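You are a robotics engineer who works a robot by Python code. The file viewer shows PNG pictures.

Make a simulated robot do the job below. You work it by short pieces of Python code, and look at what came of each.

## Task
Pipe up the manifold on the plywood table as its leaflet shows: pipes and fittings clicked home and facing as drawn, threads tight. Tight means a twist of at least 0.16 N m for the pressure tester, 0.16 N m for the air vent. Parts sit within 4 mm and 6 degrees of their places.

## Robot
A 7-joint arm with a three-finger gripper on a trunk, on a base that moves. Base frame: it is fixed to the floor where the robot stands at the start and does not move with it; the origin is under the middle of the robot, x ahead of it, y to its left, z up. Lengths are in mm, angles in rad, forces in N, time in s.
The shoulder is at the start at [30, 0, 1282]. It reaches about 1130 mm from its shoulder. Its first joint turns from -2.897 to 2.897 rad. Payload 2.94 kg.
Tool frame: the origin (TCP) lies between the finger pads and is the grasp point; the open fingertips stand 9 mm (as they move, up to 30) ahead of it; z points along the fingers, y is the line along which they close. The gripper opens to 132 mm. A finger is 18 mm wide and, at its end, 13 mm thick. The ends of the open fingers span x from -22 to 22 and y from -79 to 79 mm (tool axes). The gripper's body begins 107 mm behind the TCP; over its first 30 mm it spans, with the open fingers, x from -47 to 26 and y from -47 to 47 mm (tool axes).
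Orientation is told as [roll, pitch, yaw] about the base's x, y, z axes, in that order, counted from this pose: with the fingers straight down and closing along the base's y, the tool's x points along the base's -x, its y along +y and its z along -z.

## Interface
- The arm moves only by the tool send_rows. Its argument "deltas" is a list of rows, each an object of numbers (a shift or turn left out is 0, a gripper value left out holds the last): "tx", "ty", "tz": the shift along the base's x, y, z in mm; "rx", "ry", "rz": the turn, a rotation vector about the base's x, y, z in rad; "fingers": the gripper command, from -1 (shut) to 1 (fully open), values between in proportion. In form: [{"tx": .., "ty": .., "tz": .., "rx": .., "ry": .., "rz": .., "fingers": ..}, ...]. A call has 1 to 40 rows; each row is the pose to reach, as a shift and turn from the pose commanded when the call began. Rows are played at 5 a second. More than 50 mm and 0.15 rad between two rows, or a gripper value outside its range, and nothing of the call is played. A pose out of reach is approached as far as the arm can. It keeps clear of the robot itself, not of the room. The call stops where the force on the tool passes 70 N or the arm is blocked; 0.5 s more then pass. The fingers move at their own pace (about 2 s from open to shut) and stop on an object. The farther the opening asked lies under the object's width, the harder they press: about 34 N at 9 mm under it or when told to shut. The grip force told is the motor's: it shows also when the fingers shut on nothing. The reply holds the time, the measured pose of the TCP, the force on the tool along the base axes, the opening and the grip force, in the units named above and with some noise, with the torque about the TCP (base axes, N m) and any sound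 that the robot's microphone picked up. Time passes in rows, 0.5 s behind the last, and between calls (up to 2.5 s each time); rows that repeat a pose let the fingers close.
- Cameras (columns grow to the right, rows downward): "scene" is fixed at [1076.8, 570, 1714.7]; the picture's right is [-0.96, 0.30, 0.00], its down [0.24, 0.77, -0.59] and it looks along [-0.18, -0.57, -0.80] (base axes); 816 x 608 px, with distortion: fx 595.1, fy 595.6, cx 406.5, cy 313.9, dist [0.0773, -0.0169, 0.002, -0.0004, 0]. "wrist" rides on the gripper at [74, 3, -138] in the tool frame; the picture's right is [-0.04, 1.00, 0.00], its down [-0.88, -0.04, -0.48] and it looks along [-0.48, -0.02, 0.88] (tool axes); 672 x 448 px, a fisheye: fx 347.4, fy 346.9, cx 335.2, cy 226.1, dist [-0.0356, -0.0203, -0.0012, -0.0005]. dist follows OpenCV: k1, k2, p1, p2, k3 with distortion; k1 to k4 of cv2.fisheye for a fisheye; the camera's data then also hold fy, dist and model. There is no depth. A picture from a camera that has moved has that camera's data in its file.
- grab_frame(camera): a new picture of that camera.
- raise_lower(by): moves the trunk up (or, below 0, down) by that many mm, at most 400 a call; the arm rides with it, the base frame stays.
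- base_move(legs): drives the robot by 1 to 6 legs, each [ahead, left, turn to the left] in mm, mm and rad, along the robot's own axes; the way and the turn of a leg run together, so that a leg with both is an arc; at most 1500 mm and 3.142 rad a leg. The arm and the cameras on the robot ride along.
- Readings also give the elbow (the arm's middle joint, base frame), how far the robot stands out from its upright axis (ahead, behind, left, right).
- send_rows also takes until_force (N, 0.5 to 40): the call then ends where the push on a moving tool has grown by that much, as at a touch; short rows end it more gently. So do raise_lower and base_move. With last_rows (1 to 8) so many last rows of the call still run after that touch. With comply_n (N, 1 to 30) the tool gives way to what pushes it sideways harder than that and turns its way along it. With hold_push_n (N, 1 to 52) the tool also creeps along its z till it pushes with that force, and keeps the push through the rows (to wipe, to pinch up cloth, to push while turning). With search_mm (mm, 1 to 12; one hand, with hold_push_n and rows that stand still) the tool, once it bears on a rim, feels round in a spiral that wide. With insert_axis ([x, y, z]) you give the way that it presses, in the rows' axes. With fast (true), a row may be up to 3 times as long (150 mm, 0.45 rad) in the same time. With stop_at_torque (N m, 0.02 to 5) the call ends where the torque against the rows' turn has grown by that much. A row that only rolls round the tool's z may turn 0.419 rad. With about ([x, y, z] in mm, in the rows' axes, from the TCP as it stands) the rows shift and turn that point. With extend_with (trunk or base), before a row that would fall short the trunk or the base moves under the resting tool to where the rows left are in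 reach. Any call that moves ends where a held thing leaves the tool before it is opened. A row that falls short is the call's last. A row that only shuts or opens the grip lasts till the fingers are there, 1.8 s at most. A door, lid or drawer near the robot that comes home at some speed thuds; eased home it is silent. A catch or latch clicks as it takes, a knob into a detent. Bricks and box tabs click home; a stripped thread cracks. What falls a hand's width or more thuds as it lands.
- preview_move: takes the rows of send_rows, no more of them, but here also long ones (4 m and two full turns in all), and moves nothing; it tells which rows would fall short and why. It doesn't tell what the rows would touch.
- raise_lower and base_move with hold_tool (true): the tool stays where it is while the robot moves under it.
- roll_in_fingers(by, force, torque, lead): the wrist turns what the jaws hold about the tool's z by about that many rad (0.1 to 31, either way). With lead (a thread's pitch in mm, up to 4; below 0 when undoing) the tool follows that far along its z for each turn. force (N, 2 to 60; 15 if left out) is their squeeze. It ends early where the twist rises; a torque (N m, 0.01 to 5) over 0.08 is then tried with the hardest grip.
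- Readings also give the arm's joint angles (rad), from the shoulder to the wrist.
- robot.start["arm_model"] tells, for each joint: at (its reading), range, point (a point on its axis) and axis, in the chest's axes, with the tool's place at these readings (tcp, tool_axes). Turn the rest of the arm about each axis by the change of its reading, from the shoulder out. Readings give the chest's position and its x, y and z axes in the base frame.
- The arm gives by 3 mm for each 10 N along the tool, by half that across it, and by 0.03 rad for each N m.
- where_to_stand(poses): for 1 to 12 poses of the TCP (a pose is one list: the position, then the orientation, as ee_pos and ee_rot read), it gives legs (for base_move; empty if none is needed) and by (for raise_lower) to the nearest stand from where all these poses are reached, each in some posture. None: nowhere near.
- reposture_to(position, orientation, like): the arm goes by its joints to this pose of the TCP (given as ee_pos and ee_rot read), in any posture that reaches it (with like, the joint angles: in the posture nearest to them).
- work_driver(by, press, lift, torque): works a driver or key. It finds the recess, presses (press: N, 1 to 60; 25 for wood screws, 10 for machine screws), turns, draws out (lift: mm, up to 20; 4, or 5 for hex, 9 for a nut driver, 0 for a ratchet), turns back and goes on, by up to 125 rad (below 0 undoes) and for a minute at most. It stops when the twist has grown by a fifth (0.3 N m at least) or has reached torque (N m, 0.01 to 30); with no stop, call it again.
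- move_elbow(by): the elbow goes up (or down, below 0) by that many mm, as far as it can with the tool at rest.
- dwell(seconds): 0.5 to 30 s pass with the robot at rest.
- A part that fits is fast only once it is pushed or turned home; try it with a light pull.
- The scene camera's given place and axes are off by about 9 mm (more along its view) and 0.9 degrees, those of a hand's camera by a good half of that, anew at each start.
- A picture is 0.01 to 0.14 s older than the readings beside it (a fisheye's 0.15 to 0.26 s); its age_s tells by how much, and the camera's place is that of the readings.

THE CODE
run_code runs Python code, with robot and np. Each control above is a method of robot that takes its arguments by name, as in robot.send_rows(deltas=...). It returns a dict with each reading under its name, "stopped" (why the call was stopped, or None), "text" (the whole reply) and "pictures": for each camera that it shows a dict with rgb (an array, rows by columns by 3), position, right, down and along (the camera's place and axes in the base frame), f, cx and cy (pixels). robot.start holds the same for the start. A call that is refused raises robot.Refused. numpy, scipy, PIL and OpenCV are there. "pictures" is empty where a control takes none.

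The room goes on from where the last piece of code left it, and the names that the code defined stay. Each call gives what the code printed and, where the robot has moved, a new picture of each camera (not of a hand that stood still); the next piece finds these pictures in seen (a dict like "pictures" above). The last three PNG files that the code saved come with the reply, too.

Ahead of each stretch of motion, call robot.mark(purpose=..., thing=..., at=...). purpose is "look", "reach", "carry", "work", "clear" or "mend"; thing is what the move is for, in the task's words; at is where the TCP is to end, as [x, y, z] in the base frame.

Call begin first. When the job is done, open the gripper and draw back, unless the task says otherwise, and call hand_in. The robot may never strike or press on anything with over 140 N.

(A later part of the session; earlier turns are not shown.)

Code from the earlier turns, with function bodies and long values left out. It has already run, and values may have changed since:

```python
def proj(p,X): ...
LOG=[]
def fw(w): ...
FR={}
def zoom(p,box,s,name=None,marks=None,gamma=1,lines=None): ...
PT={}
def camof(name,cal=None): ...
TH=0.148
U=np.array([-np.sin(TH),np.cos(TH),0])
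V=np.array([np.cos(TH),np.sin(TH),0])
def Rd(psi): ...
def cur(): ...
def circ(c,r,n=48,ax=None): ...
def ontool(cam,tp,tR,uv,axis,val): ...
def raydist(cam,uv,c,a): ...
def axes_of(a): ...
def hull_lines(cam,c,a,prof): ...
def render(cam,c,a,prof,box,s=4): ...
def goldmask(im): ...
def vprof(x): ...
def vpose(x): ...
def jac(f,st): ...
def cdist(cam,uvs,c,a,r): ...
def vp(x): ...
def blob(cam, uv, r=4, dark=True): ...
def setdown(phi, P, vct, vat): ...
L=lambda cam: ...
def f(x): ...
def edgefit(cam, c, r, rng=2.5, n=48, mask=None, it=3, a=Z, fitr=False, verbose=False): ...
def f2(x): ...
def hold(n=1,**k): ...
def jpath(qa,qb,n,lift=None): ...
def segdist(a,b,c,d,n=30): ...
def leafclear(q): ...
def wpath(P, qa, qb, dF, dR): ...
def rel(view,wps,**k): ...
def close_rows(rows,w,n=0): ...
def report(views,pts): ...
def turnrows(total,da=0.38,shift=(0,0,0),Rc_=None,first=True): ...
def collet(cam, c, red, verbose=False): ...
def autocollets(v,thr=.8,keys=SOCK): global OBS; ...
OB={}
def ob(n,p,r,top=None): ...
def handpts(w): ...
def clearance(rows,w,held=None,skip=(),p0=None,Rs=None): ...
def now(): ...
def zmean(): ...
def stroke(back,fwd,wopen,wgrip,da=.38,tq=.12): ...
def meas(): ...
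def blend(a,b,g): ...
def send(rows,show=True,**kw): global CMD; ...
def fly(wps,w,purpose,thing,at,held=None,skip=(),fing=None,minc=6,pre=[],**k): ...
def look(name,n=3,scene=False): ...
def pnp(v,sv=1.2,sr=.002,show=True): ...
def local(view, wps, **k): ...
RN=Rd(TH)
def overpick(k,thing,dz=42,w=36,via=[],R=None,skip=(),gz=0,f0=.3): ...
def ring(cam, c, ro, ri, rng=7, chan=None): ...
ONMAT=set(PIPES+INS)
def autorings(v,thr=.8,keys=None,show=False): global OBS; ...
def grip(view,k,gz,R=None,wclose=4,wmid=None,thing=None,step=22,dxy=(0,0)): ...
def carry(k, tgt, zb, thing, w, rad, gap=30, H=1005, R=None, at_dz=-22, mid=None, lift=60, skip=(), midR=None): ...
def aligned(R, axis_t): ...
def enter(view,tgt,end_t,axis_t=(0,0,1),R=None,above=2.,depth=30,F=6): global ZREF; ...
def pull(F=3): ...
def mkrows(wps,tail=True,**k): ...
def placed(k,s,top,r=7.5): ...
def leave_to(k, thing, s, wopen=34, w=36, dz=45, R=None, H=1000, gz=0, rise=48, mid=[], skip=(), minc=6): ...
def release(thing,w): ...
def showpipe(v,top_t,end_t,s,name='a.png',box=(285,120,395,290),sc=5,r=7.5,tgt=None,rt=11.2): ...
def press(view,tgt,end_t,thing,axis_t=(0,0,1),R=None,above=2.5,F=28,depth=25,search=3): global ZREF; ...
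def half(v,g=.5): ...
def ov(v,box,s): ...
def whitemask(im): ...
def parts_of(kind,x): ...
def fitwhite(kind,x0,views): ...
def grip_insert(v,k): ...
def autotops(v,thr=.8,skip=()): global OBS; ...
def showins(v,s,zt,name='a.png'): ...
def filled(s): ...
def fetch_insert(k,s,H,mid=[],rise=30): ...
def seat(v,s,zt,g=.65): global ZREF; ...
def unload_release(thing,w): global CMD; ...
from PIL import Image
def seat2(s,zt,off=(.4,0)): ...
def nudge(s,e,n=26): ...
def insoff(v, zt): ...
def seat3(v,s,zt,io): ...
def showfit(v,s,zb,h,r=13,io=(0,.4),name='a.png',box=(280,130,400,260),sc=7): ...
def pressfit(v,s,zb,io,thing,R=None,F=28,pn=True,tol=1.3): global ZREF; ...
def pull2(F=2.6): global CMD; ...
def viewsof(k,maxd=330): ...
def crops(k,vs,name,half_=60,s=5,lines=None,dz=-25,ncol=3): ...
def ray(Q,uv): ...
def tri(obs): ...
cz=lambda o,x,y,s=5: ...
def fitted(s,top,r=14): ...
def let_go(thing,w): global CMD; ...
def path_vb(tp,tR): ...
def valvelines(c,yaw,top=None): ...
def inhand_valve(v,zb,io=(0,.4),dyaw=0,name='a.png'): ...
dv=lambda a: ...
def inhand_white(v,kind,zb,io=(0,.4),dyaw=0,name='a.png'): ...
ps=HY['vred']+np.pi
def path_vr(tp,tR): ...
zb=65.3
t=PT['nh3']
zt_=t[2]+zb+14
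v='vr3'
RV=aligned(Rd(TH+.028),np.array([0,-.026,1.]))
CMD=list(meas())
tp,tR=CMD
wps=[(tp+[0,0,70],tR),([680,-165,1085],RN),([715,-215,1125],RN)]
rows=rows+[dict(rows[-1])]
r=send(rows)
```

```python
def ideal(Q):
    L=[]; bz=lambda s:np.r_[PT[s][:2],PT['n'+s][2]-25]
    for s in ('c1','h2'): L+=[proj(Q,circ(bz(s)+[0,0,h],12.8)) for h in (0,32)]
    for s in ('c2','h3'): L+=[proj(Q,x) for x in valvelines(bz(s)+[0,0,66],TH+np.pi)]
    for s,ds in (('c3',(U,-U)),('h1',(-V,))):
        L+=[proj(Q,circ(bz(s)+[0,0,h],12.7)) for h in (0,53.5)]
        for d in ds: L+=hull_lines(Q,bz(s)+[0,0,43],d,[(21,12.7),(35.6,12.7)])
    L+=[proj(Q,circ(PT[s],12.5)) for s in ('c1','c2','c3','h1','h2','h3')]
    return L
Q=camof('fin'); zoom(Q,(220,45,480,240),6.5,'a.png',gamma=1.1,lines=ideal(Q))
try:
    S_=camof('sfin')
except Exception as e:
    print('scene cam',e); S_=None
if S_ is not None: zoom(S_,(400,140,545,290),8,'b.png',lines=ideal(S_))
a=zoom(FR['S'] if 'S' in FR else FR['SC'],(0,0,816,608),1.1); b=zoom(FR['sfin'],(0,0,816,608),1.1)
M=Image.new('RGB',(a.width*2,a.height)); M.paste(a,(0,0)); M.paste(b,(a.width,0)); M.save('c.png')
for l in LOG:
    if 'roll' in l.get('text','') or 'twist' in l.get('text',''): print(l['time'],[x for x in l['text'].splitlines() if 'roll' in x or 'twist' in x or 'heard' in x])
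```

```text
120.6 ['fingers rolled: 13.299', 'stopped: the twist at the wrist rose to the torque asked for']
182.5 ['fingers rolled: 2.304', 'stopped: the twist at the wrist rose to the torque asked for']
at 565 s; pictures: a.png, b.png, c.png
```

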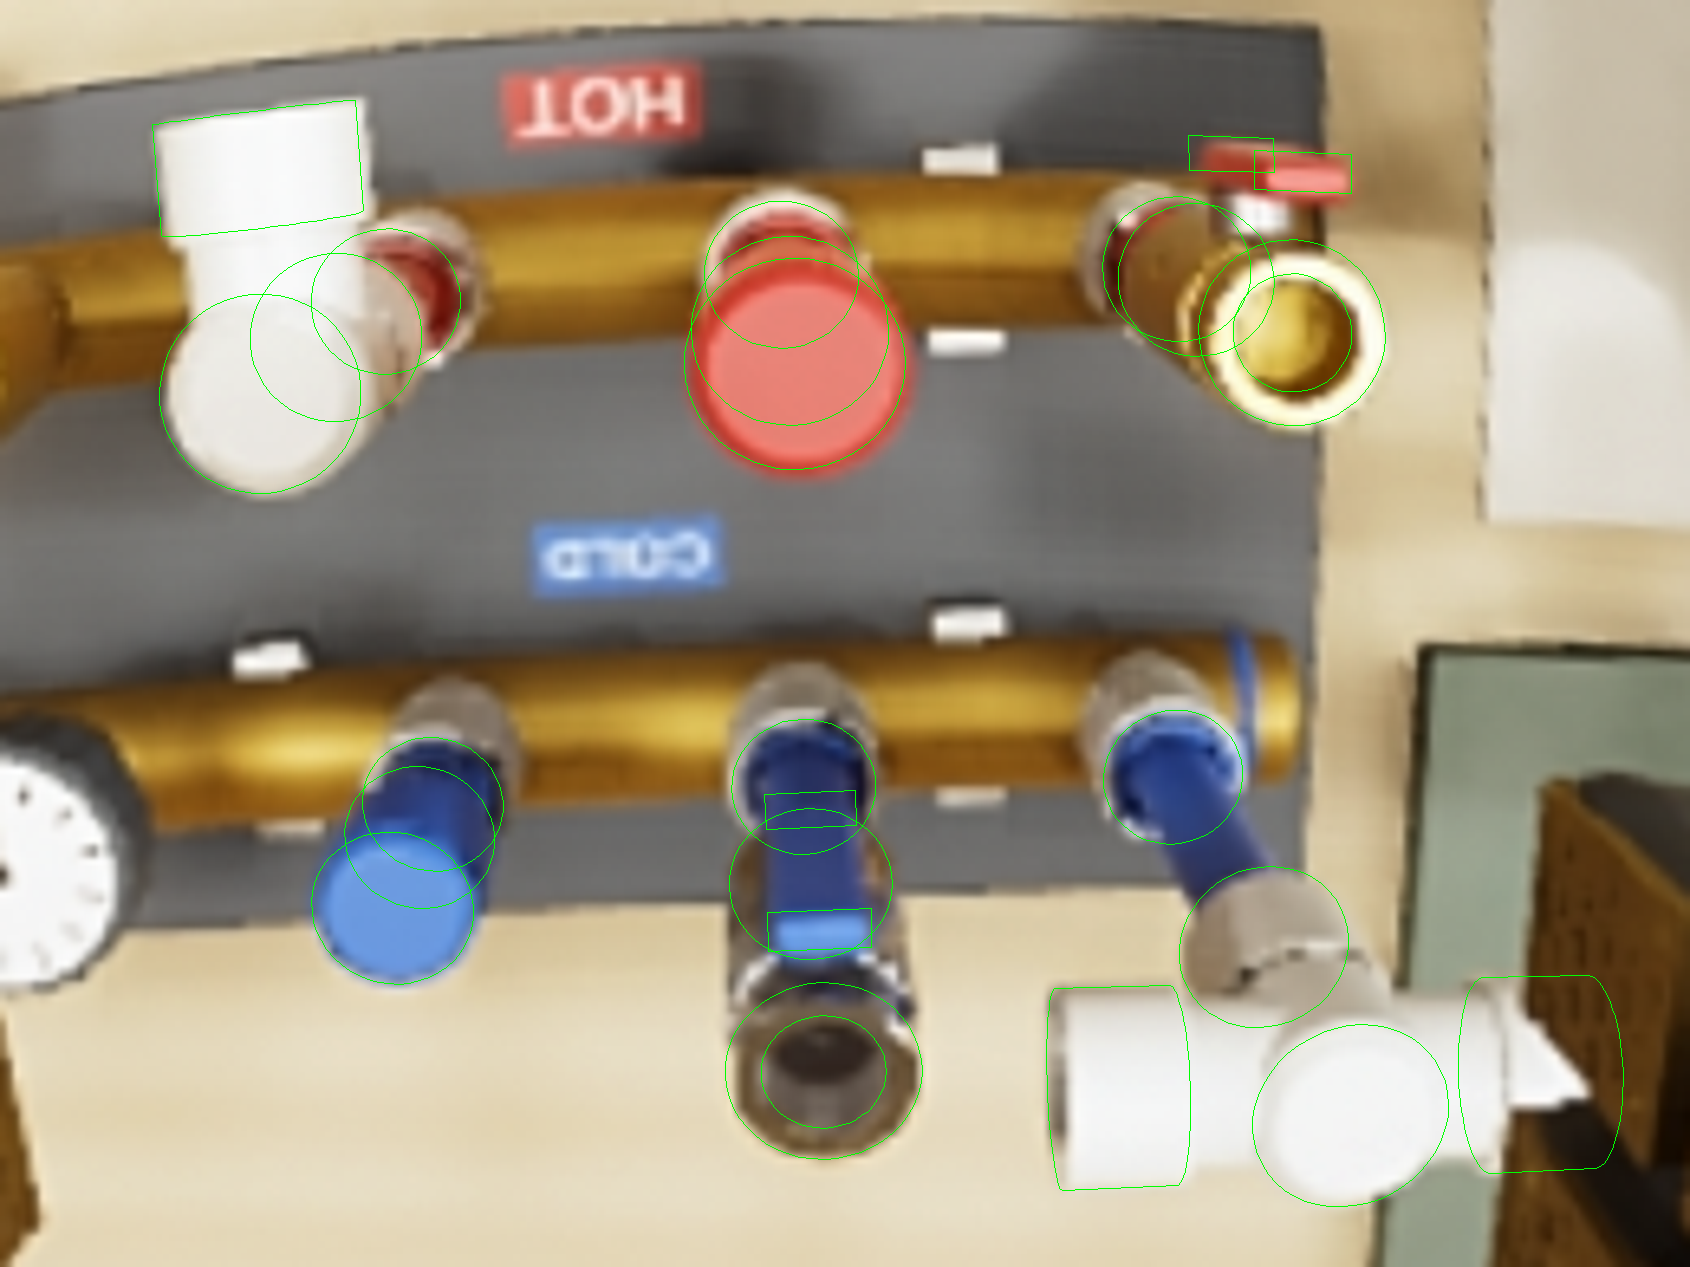

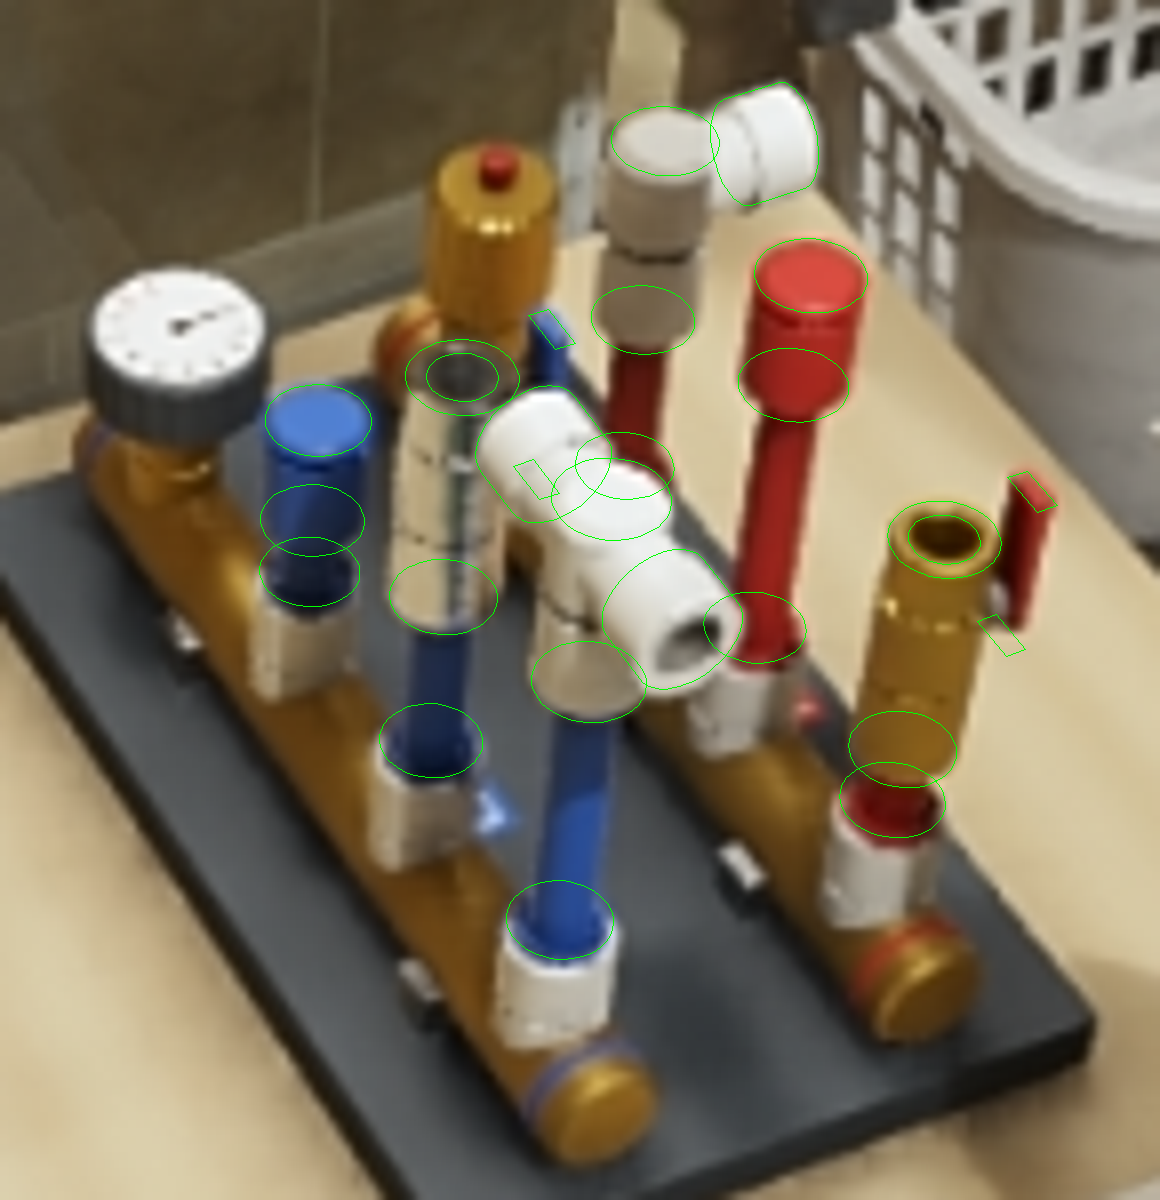

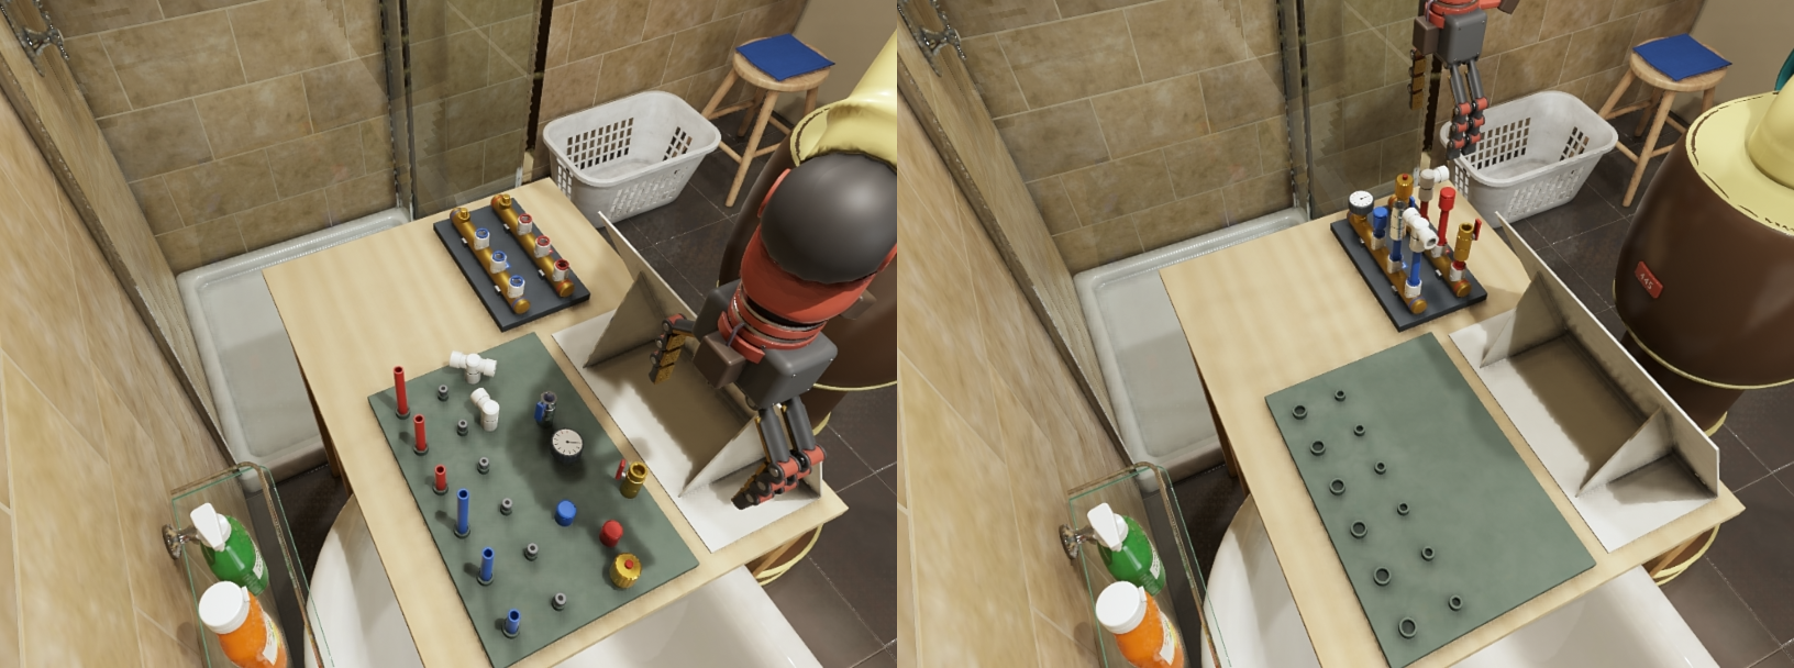

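Request:
hand_in()

```text
Handed in.
```

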